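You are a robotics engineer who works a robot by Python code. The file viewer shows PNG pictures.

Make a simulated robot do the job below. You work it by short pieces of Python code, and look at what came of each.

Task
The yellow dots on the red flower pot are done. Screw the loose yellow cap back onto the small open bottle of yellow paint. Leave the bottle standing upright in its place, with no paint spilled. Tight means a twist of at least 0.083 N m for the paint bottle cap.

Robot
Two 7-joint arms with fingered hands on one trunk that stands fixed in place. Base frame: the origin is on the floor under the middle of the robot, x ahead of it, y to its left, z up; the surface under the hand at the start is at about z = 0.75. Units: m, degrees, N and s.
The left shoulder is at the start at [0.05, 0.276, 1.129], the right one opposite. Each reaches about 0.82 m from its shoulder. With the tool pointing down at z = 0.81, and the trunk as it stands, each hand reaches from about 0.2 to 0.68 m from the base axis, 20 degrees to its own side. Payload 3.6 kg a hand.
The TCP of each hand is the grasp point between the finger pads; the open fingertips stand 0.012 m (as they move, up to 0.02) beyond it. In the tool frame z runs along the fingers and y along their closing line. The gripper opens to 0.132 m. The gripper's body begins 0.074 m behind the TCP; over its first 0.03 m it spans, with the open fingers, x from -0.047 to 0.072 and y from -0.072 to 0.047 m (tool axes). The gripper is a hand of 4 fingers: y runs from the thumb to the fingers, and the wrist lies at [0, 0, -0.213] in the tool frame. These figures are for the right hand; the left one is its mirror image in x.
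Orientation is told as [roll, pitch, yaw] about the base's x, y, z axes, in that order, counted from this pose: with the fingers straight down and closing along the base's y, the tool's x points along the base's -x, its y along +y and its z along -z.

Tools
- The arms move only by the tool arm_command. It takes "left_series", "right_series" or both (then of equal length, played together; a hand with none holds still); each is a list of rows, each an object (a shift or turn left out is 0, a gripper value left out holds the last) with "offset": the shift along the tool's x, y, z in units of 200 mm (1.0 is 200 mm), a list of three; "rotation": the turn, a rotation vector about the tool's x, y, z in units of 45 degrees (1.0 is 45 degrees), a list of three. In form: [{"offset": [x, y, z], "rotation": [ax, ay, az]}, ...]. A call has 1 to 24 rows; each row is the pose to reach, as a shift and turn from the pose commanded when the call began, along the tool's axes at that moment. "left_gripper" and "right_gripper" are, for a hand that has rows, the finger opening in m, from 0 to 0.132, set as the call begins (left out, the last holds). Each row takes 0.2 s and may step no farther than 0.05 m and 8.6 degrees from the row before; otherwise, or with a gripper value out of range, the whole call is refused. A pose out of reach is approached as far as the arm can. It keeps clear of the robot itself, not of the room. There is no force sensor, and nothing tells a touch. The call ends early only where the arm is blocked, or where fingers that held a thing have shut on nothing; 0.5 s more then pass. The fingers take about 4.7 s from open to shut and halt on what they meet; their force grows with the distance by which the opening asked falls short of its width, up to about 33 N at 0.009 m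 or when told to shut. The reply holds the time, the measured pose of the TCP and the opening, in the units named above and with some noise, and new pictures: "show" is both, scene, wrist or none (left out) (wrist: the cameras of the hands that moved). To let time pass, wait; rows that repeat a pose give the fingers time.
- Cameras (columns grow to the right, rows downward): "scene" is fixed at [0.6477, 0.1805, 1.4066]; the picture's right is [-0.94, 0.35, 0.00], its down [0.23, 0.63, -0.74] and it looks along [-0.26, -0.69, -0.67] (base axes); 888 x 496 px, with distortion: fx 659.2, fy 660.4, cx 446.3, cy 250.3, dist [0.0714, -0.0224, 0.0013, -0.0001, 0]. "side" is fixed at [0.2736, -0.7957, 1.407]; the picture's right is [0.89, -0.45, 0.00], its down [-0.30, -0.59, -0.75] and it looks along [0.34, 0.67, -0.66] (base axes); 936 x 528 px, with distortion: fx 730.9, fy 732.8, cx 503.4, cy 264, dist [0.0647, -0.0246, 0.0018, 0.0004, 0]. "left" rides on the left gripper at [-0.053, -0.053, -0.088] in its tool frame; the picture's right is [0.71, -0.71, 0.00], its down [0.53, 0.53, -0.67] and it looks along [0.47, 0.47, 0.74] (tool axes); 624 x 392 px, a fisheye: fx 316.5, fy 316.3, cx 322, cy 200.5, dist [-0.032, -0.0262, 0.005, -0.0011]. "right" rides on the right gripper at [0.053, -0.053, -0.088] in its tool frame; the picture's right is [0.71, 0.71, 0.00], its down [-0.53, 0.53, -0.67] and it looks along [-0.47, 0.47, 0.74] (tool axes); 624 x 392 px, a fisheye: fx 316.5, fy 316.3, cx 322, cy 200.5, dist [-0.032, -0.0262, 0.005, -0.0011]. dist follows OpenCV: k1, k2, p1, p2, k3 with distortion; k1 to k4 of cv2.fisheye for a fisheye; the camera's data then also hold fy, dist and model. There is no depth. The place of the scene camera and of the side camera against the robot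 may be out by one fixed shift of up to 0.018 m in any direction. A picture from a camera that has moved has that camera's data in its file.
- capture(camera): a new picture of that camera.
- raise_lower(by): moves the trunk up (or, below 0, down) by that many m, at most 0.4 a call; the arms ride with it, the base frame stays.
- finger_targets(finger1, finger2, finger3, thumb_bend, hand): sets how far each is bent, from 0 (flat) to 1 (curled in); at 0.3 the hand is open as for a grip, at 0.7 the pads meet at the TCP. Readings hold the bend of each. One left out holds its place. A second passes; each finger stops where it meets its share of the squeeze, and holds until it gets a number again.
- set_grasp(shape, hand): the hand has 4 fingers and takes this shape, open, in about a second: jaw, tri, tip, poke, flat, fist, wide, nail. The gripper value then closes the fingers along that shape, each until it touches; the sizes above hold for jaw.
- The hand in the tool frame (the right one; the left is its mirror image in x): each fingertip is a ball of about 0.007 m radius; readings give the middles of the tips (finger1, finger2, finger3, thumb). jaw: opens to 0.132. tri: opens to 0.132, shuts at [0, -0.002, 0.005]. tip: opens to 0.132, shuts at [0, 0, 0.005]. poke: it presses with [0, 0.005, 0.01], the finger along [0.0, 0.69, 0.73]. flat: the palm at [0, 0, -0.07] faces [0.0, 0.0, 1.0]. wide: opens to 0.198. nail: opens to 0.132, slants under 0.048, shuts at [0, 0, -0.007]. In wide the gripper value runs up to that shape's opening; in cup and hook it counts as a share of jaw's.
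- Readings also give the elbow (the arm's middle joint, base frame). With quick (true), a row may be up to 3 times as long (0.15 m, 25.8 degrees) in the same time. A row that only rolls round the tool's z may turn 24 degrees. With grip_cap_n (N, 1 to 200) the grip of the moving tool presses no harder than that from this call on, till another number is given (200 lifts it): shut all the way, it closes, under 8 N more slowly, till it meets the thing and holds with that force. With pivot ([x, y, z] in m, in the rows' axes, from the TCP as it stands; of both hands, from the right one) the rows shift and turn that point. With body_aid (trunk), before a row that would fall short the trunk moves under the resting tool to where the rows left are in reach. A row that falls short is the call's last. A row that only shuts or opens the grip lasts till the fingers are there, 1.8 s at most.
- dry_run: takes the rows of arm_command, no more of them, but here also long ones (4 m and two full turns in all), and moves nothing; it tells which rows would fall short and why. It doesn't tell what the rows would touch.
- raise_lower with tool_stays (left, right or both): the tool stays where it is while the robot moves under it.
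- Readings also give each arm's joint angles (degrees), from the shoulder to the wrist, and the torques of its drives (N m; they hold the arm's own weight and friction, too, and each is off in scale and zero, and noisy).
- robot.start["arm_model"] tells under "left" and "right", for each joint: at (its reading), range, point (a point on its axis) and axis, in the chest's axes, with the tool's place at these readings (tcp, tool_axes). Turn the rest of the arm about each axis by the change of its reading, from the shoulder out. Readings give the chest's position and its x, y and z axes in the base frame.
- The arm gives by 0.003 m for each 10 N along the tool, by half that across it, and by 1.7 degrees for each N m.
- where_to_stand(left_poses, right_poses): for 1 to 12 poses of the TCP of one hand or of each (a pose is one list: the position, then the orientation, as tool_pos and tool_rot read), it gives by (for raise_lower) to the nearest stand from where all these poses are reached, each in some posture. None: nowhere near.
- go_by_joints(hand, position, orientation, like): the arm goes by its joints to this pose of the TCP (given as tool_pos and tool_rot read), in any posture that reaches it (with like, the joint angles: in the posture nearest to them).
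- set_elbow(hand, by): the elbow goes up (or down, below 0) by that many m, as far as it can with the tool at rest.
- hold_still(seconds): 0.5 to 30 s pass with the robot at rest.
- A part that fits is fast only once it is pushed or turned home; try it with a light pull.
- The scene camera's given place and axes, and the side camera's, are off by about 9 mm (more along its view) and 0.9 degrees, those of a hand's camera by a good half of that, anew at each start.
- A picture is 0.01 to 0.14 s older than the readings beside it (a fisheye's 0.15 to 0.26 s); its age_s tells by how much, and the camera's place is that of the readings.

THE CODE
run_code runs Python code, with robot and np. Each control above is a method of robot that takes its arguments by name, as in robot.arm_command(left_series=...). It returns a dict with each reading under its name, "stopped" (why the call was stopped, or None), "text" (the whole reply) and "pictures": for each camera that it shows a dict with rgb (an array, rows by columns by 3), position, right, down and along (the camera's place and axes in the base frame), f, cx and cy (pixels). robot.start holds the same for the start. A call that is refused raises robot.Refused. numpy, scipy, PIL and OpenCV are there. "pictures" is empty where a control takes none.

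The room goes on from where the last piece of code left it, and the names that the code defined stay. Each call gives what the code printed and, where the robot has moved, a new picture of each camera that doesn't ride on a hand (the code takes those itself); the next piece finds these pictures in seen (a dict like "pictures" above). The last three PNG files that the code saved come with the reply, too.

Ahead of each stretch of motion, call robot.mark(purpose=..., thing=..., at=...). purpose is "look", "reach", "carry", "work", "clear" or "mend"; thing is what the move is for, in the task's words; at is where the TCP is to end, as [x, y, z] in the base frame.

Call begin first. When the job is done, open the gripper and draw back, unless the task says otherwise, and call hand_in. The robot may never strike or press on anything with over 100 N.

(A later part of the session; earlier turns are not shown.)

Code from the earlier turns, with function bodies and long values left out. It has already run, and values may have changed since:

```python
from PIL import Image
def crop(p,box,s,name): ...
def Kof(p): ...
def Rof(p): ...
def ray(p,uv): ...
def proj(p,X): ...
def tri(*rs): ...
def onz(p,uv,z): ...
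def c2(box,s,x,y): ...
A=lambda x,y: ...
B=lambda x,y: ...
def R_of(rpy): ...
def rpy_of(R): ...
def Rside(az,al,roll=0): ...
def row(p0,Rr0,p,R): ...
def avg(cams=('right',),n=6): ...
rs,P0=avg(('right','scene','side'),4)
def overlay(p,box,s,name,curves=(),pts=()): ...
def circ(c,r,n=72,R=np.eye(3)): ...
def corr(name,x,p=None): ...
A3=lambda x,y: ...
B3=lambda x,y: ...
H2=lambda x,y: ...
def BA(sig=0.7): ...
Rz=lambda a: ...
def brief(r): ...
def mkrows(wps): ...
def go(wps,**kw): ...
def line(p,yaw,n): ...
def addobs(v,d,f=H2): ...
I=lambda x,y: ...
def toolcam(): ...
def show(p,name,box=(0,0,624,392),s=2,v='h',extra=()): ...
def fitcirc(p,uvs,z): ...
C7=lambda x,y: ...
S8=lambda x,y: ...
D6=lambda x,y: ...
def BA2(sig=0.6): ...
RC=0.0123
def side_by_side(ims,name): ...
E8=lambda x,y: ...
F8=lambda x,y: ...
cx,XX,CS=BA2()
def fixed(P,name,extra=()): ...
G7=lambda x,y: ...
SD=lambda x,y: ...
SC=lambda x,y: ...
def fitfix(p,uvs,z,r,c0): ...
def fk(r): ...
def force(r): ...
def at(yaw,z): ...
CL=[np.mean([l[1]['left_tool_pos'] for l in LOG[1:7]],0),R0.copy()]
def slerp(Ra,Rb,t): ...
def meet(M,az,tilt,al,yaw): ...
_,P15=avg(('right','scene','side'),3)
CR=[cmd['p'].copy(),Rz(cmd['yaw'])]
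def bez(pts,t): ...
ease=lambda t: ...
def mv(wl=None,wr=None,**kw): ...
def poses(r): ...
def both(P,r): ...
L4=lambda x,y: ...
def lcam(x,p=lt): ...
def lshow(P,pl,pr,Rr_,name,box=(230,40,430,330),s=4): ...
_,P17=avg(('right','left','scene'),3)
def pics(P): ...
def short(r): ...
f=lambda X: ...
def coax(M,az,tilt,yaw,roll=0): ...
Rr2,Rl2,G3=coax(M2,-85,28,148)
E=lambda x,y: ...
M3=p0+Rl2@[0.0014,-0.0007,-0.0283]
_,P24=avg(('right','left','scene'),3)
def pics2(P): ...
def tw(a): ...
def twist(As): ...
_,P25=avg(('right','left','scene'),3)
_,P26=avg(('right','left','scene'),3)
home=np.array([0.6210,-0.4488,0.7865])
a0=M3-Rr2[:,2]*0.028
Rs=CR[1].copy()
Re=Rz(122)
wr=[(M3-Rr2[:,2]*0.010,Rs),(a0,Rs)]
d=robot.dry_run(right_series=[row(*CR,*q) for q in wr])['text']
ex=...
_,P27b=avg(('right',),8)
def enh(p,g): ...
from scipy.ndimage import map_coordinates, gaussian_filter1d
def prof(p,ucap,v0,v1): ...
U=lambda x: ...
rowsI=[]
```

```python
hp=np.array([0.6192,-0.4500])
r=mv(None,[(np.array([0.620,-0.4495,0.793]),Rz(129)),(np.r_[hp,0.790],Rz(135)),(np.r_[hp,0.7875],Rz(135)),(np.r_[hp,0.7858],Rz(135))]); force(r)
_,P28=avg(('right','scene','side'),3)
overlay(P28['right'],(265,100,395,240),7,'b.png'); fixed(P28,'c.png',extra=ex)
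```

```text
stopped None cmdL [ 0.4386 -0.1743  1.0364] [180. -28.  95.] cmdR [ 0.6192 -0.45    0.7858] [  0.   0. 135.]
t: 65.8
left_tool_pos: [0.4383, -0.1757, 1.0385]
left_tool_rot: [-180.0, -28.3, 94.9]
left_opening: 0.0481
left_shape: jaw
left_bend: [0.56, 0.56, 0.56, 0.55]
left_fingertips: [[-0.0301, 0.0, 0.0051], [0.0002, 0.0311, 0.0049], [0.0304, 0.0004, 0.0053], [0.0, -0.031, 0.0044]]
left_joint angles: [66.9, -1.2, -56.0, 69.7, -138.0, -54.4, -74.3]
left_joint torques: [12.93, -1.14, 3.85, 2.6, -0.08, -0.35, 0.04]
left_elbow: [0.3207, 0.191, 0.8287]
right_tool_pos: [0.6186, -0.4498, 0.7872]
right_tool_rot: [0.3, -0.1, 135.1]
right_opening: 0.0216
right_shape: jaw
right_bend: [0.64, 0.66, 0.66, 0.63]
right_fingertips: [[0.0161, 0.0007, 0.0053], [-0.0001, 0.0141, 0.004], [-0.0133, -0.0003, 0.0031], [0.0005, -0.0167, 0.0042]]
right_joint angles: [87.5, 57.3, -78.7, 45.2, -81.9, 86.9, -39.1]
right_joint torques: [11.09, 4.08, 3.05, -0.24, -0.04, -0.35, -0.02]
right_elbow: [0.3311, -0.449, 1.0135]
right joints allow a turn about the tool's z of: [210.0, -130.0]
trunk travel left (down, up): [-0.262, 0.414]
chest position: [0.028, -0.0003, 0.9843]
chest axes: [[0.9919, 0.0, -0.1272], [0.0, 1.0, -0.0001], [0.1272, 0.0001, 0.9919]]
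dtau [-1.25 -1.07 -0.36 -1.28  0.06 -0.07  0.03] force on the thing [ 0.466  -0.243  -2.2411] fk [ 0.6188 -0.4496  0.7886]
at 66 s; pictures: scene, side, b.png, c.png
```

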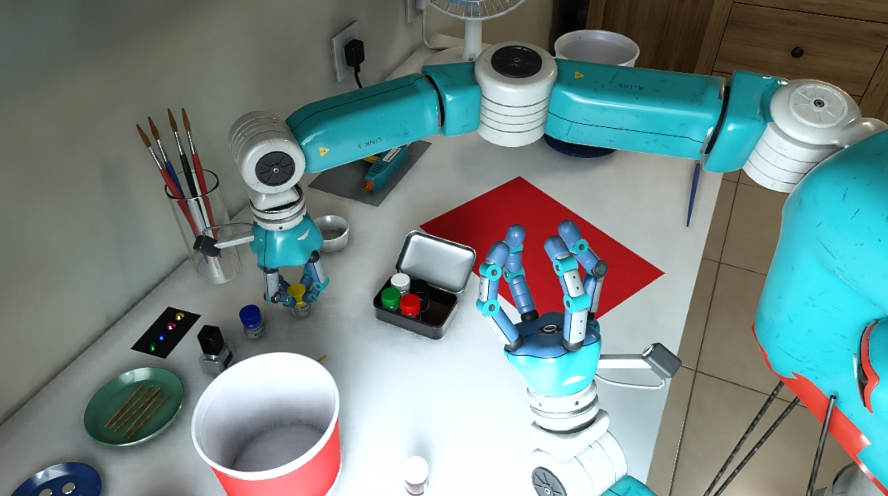

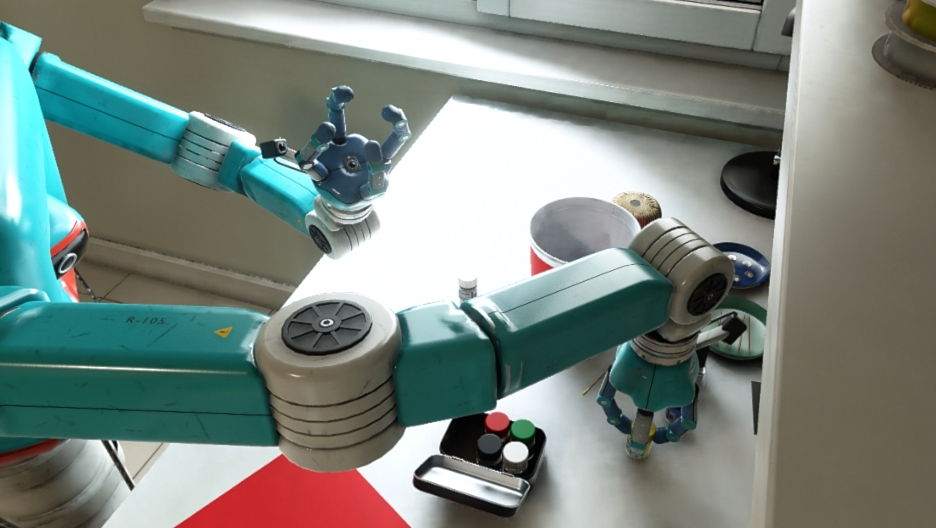

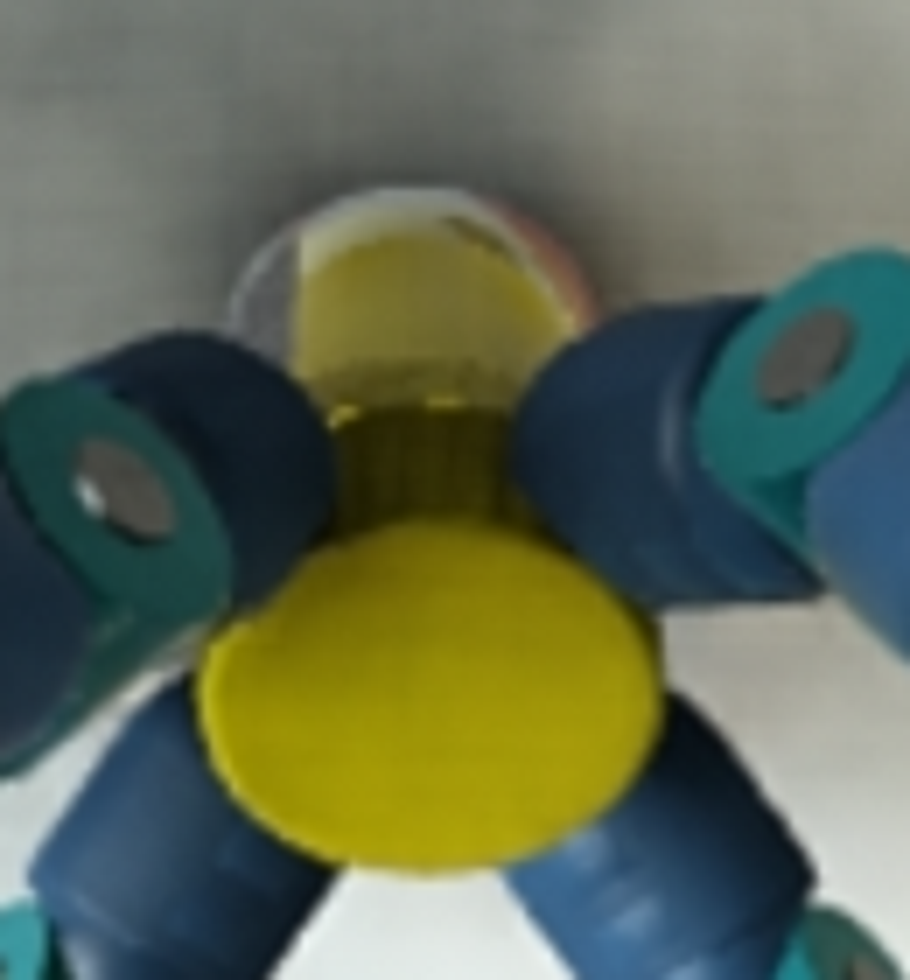

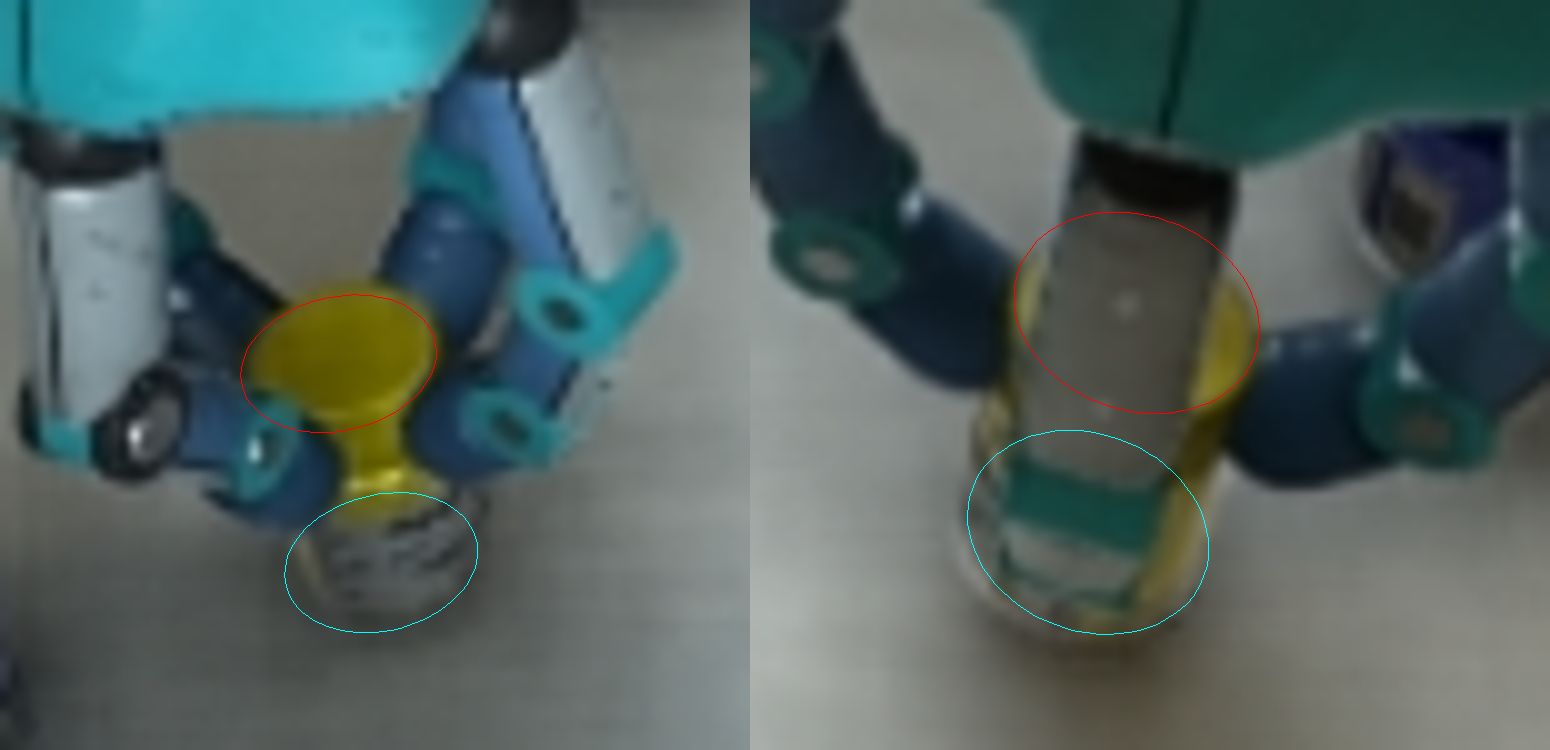

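```python
end=np.array([0.53,-0.45,0.90])
robot.mark(purpose='clear',thing='bottle of yellow paint',at=end.tolist())
r=robot.arm_command(right_series=[row(*CR,*CR)],right_gripper=0.040); print(r['right_opening'],r['stopped'])
assert r['right_opening']>0.034
w=[(np.r_[hp,0.797],Rz(135)),(np.r_[hp,0.815],Rz(135)),(np.array([0.614,-0.45,0.84]),Rz(135))]
r=robot.arm_command(right_series=[row(*CR,*q) for q in w]); CR[:]=w[-1]; print(r['stopped'])
r=mv(None,[(np.array(p_),Rz(135)) for p_ in [[0.598,-0.45,0.862],[0.572,-0.45,0.882],[0.546,-0.45,0.895],end]],right_gripper=0.08)
_,PF=avg(('scene','side'),3)
fixed(PF,'c.png')
side_by_side([overlay(P['scene'],(60,90,480,496),2,None) for P in (P0,PF)],'a.png')
side_by_side([overlay(P['side'],(560,180,780,528),3,None) for P in (P0,PF)],'b.png')
```

```text
0.0393 None
None
stopped None cmdL [ 0.4386 -0.1743  1.0364] [180. -28.  95.] cmdR [ 0.53 -0.45  0.9 ] [  0.   0. 135.]
t: 69.4
left_tool_pos: [0.4393, -0.1755, 1.037]
left_tool_rot: [-180.0, -28.3, 94.9]
left_opening: 0.0481
left_shape: jaw
left_bend: [0.56, 0.56, 0.56, 0.55]
left_fingertips: [[-0.0301, 0.0, 0.0051], [0.0002, 0.0311, 0.0049], [0.0304, 0.0004, 0.0053], [0.0, -0.031, 0.0044]]
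left_joint angles: [67.0, -1.2, -56.0, 69.7, -138.0, -54.4, -74.3]
left_joint torques: [12.6, -1.03, 3.89, 2.96, -0.06, -0.27, 0.01]
left_elbow: [0.3205, 0.1899, 0.8305]
right_tool_pos: [0.5286, -0.4485, 0.8989]
right_tool_rot: [0.4, -0.1, 135.1]
right_opening: 0.0792
right_shape: jaw
right_bend: [0.46, 0.46, 0.46, 0.46]
right_fingertips: [[0.0456, 0.0002, 0.0058], [-0.0002, 0.0477, 0.0048], [-0.0463, -0.0001, 0.0067], [-0.0005, -0.0464, 0.0058]]
right_joint angles: [94.0, 79.1, -74.7, 77.9, -77.8, 96.7, -24.8]
right_joint torques: [10.1, 3.12, 4.98, -1.19, 0.06, -0.19, -0.06]
right_elbow: [0.251, -0.5227, 1.076]
right joints allow a turn about the tool's z of: [200.0, -140.0]
trunk travel left (down, up): [-0.262, 0.414]
chest position: [0.0285, -0.0004, 0.9842]
chest axes: [[0.9918, 0.0, -0.1277], [0.0, 1.0, 0.0], [0.1277, 0.0, 0.9918]]
at 69 s; pictures: scene, side, c.png, a.png, b.png
```

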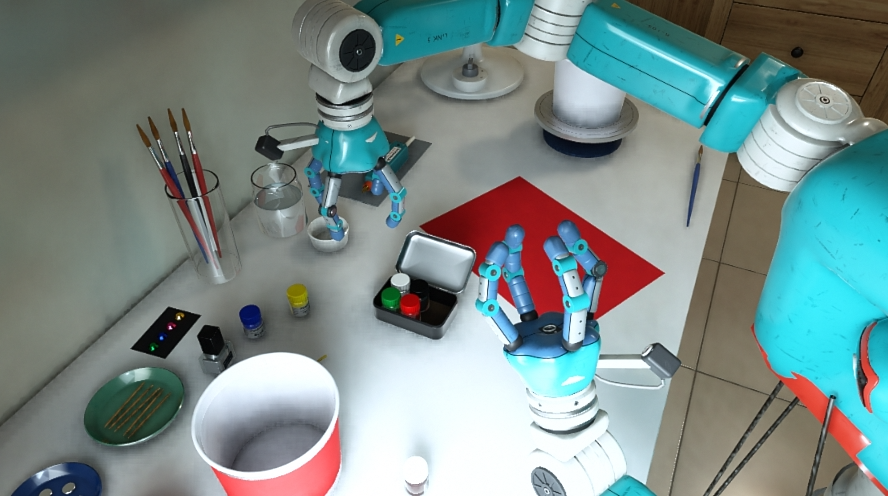

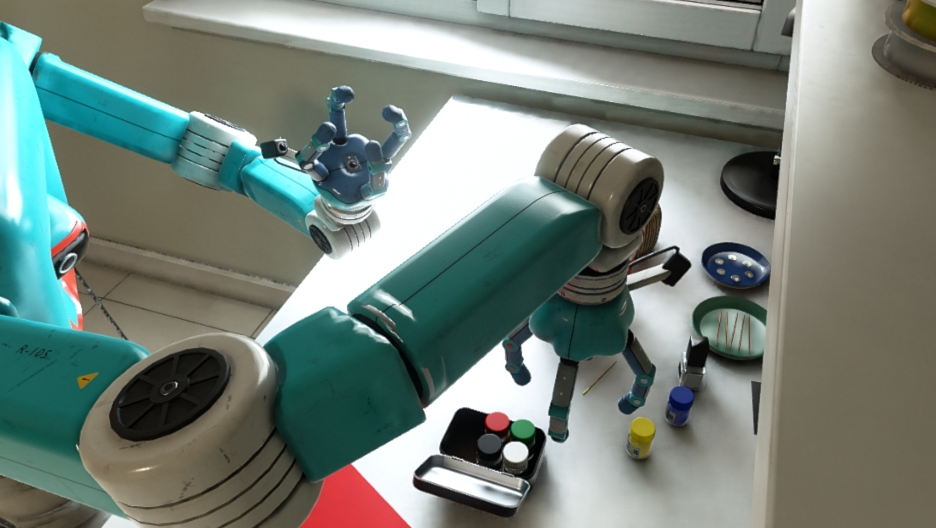

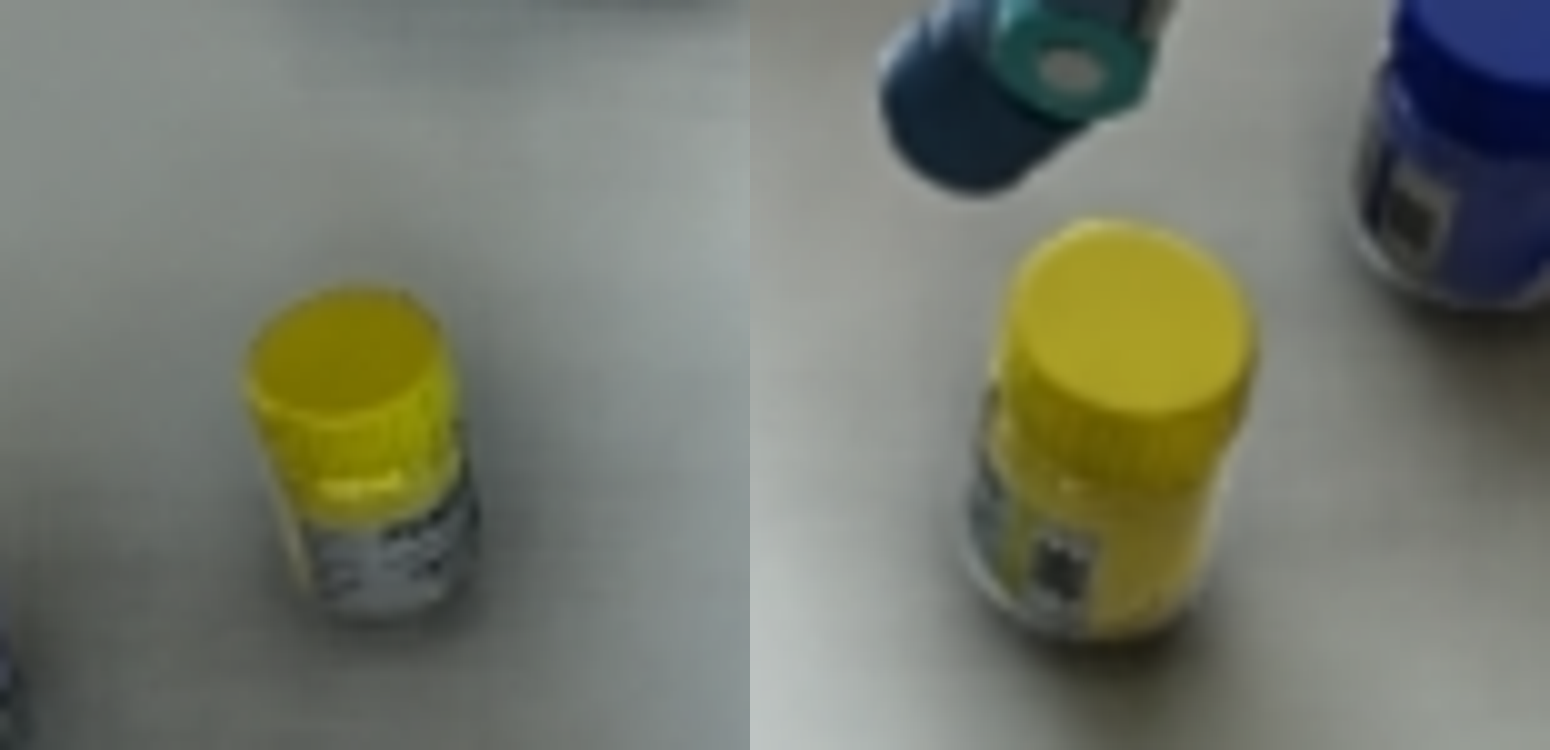

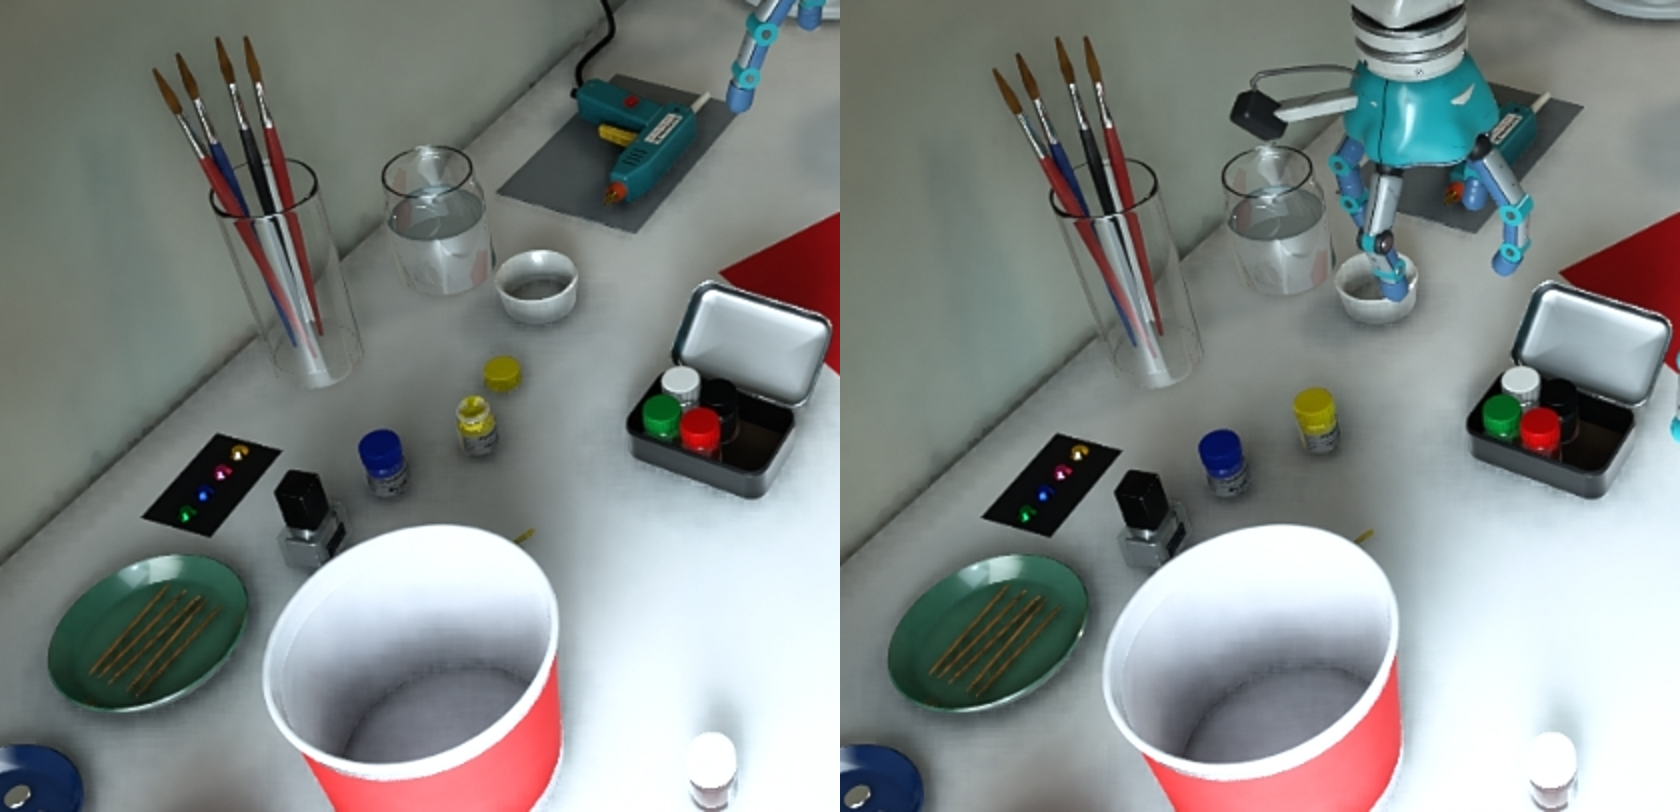

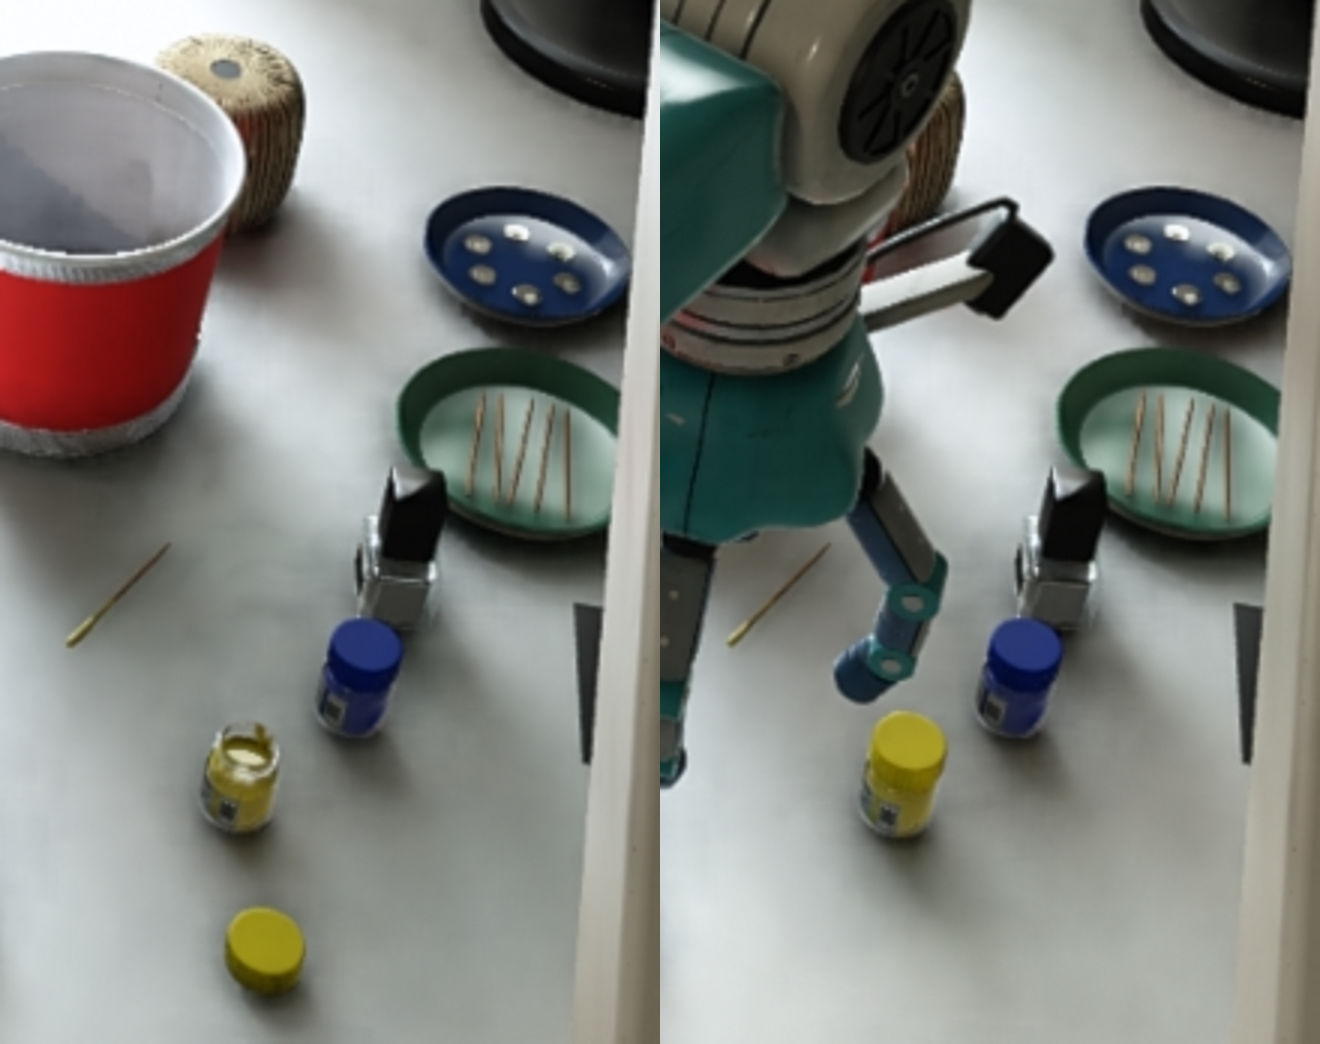

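Request:
hand_in()

```text
Handed in.
```

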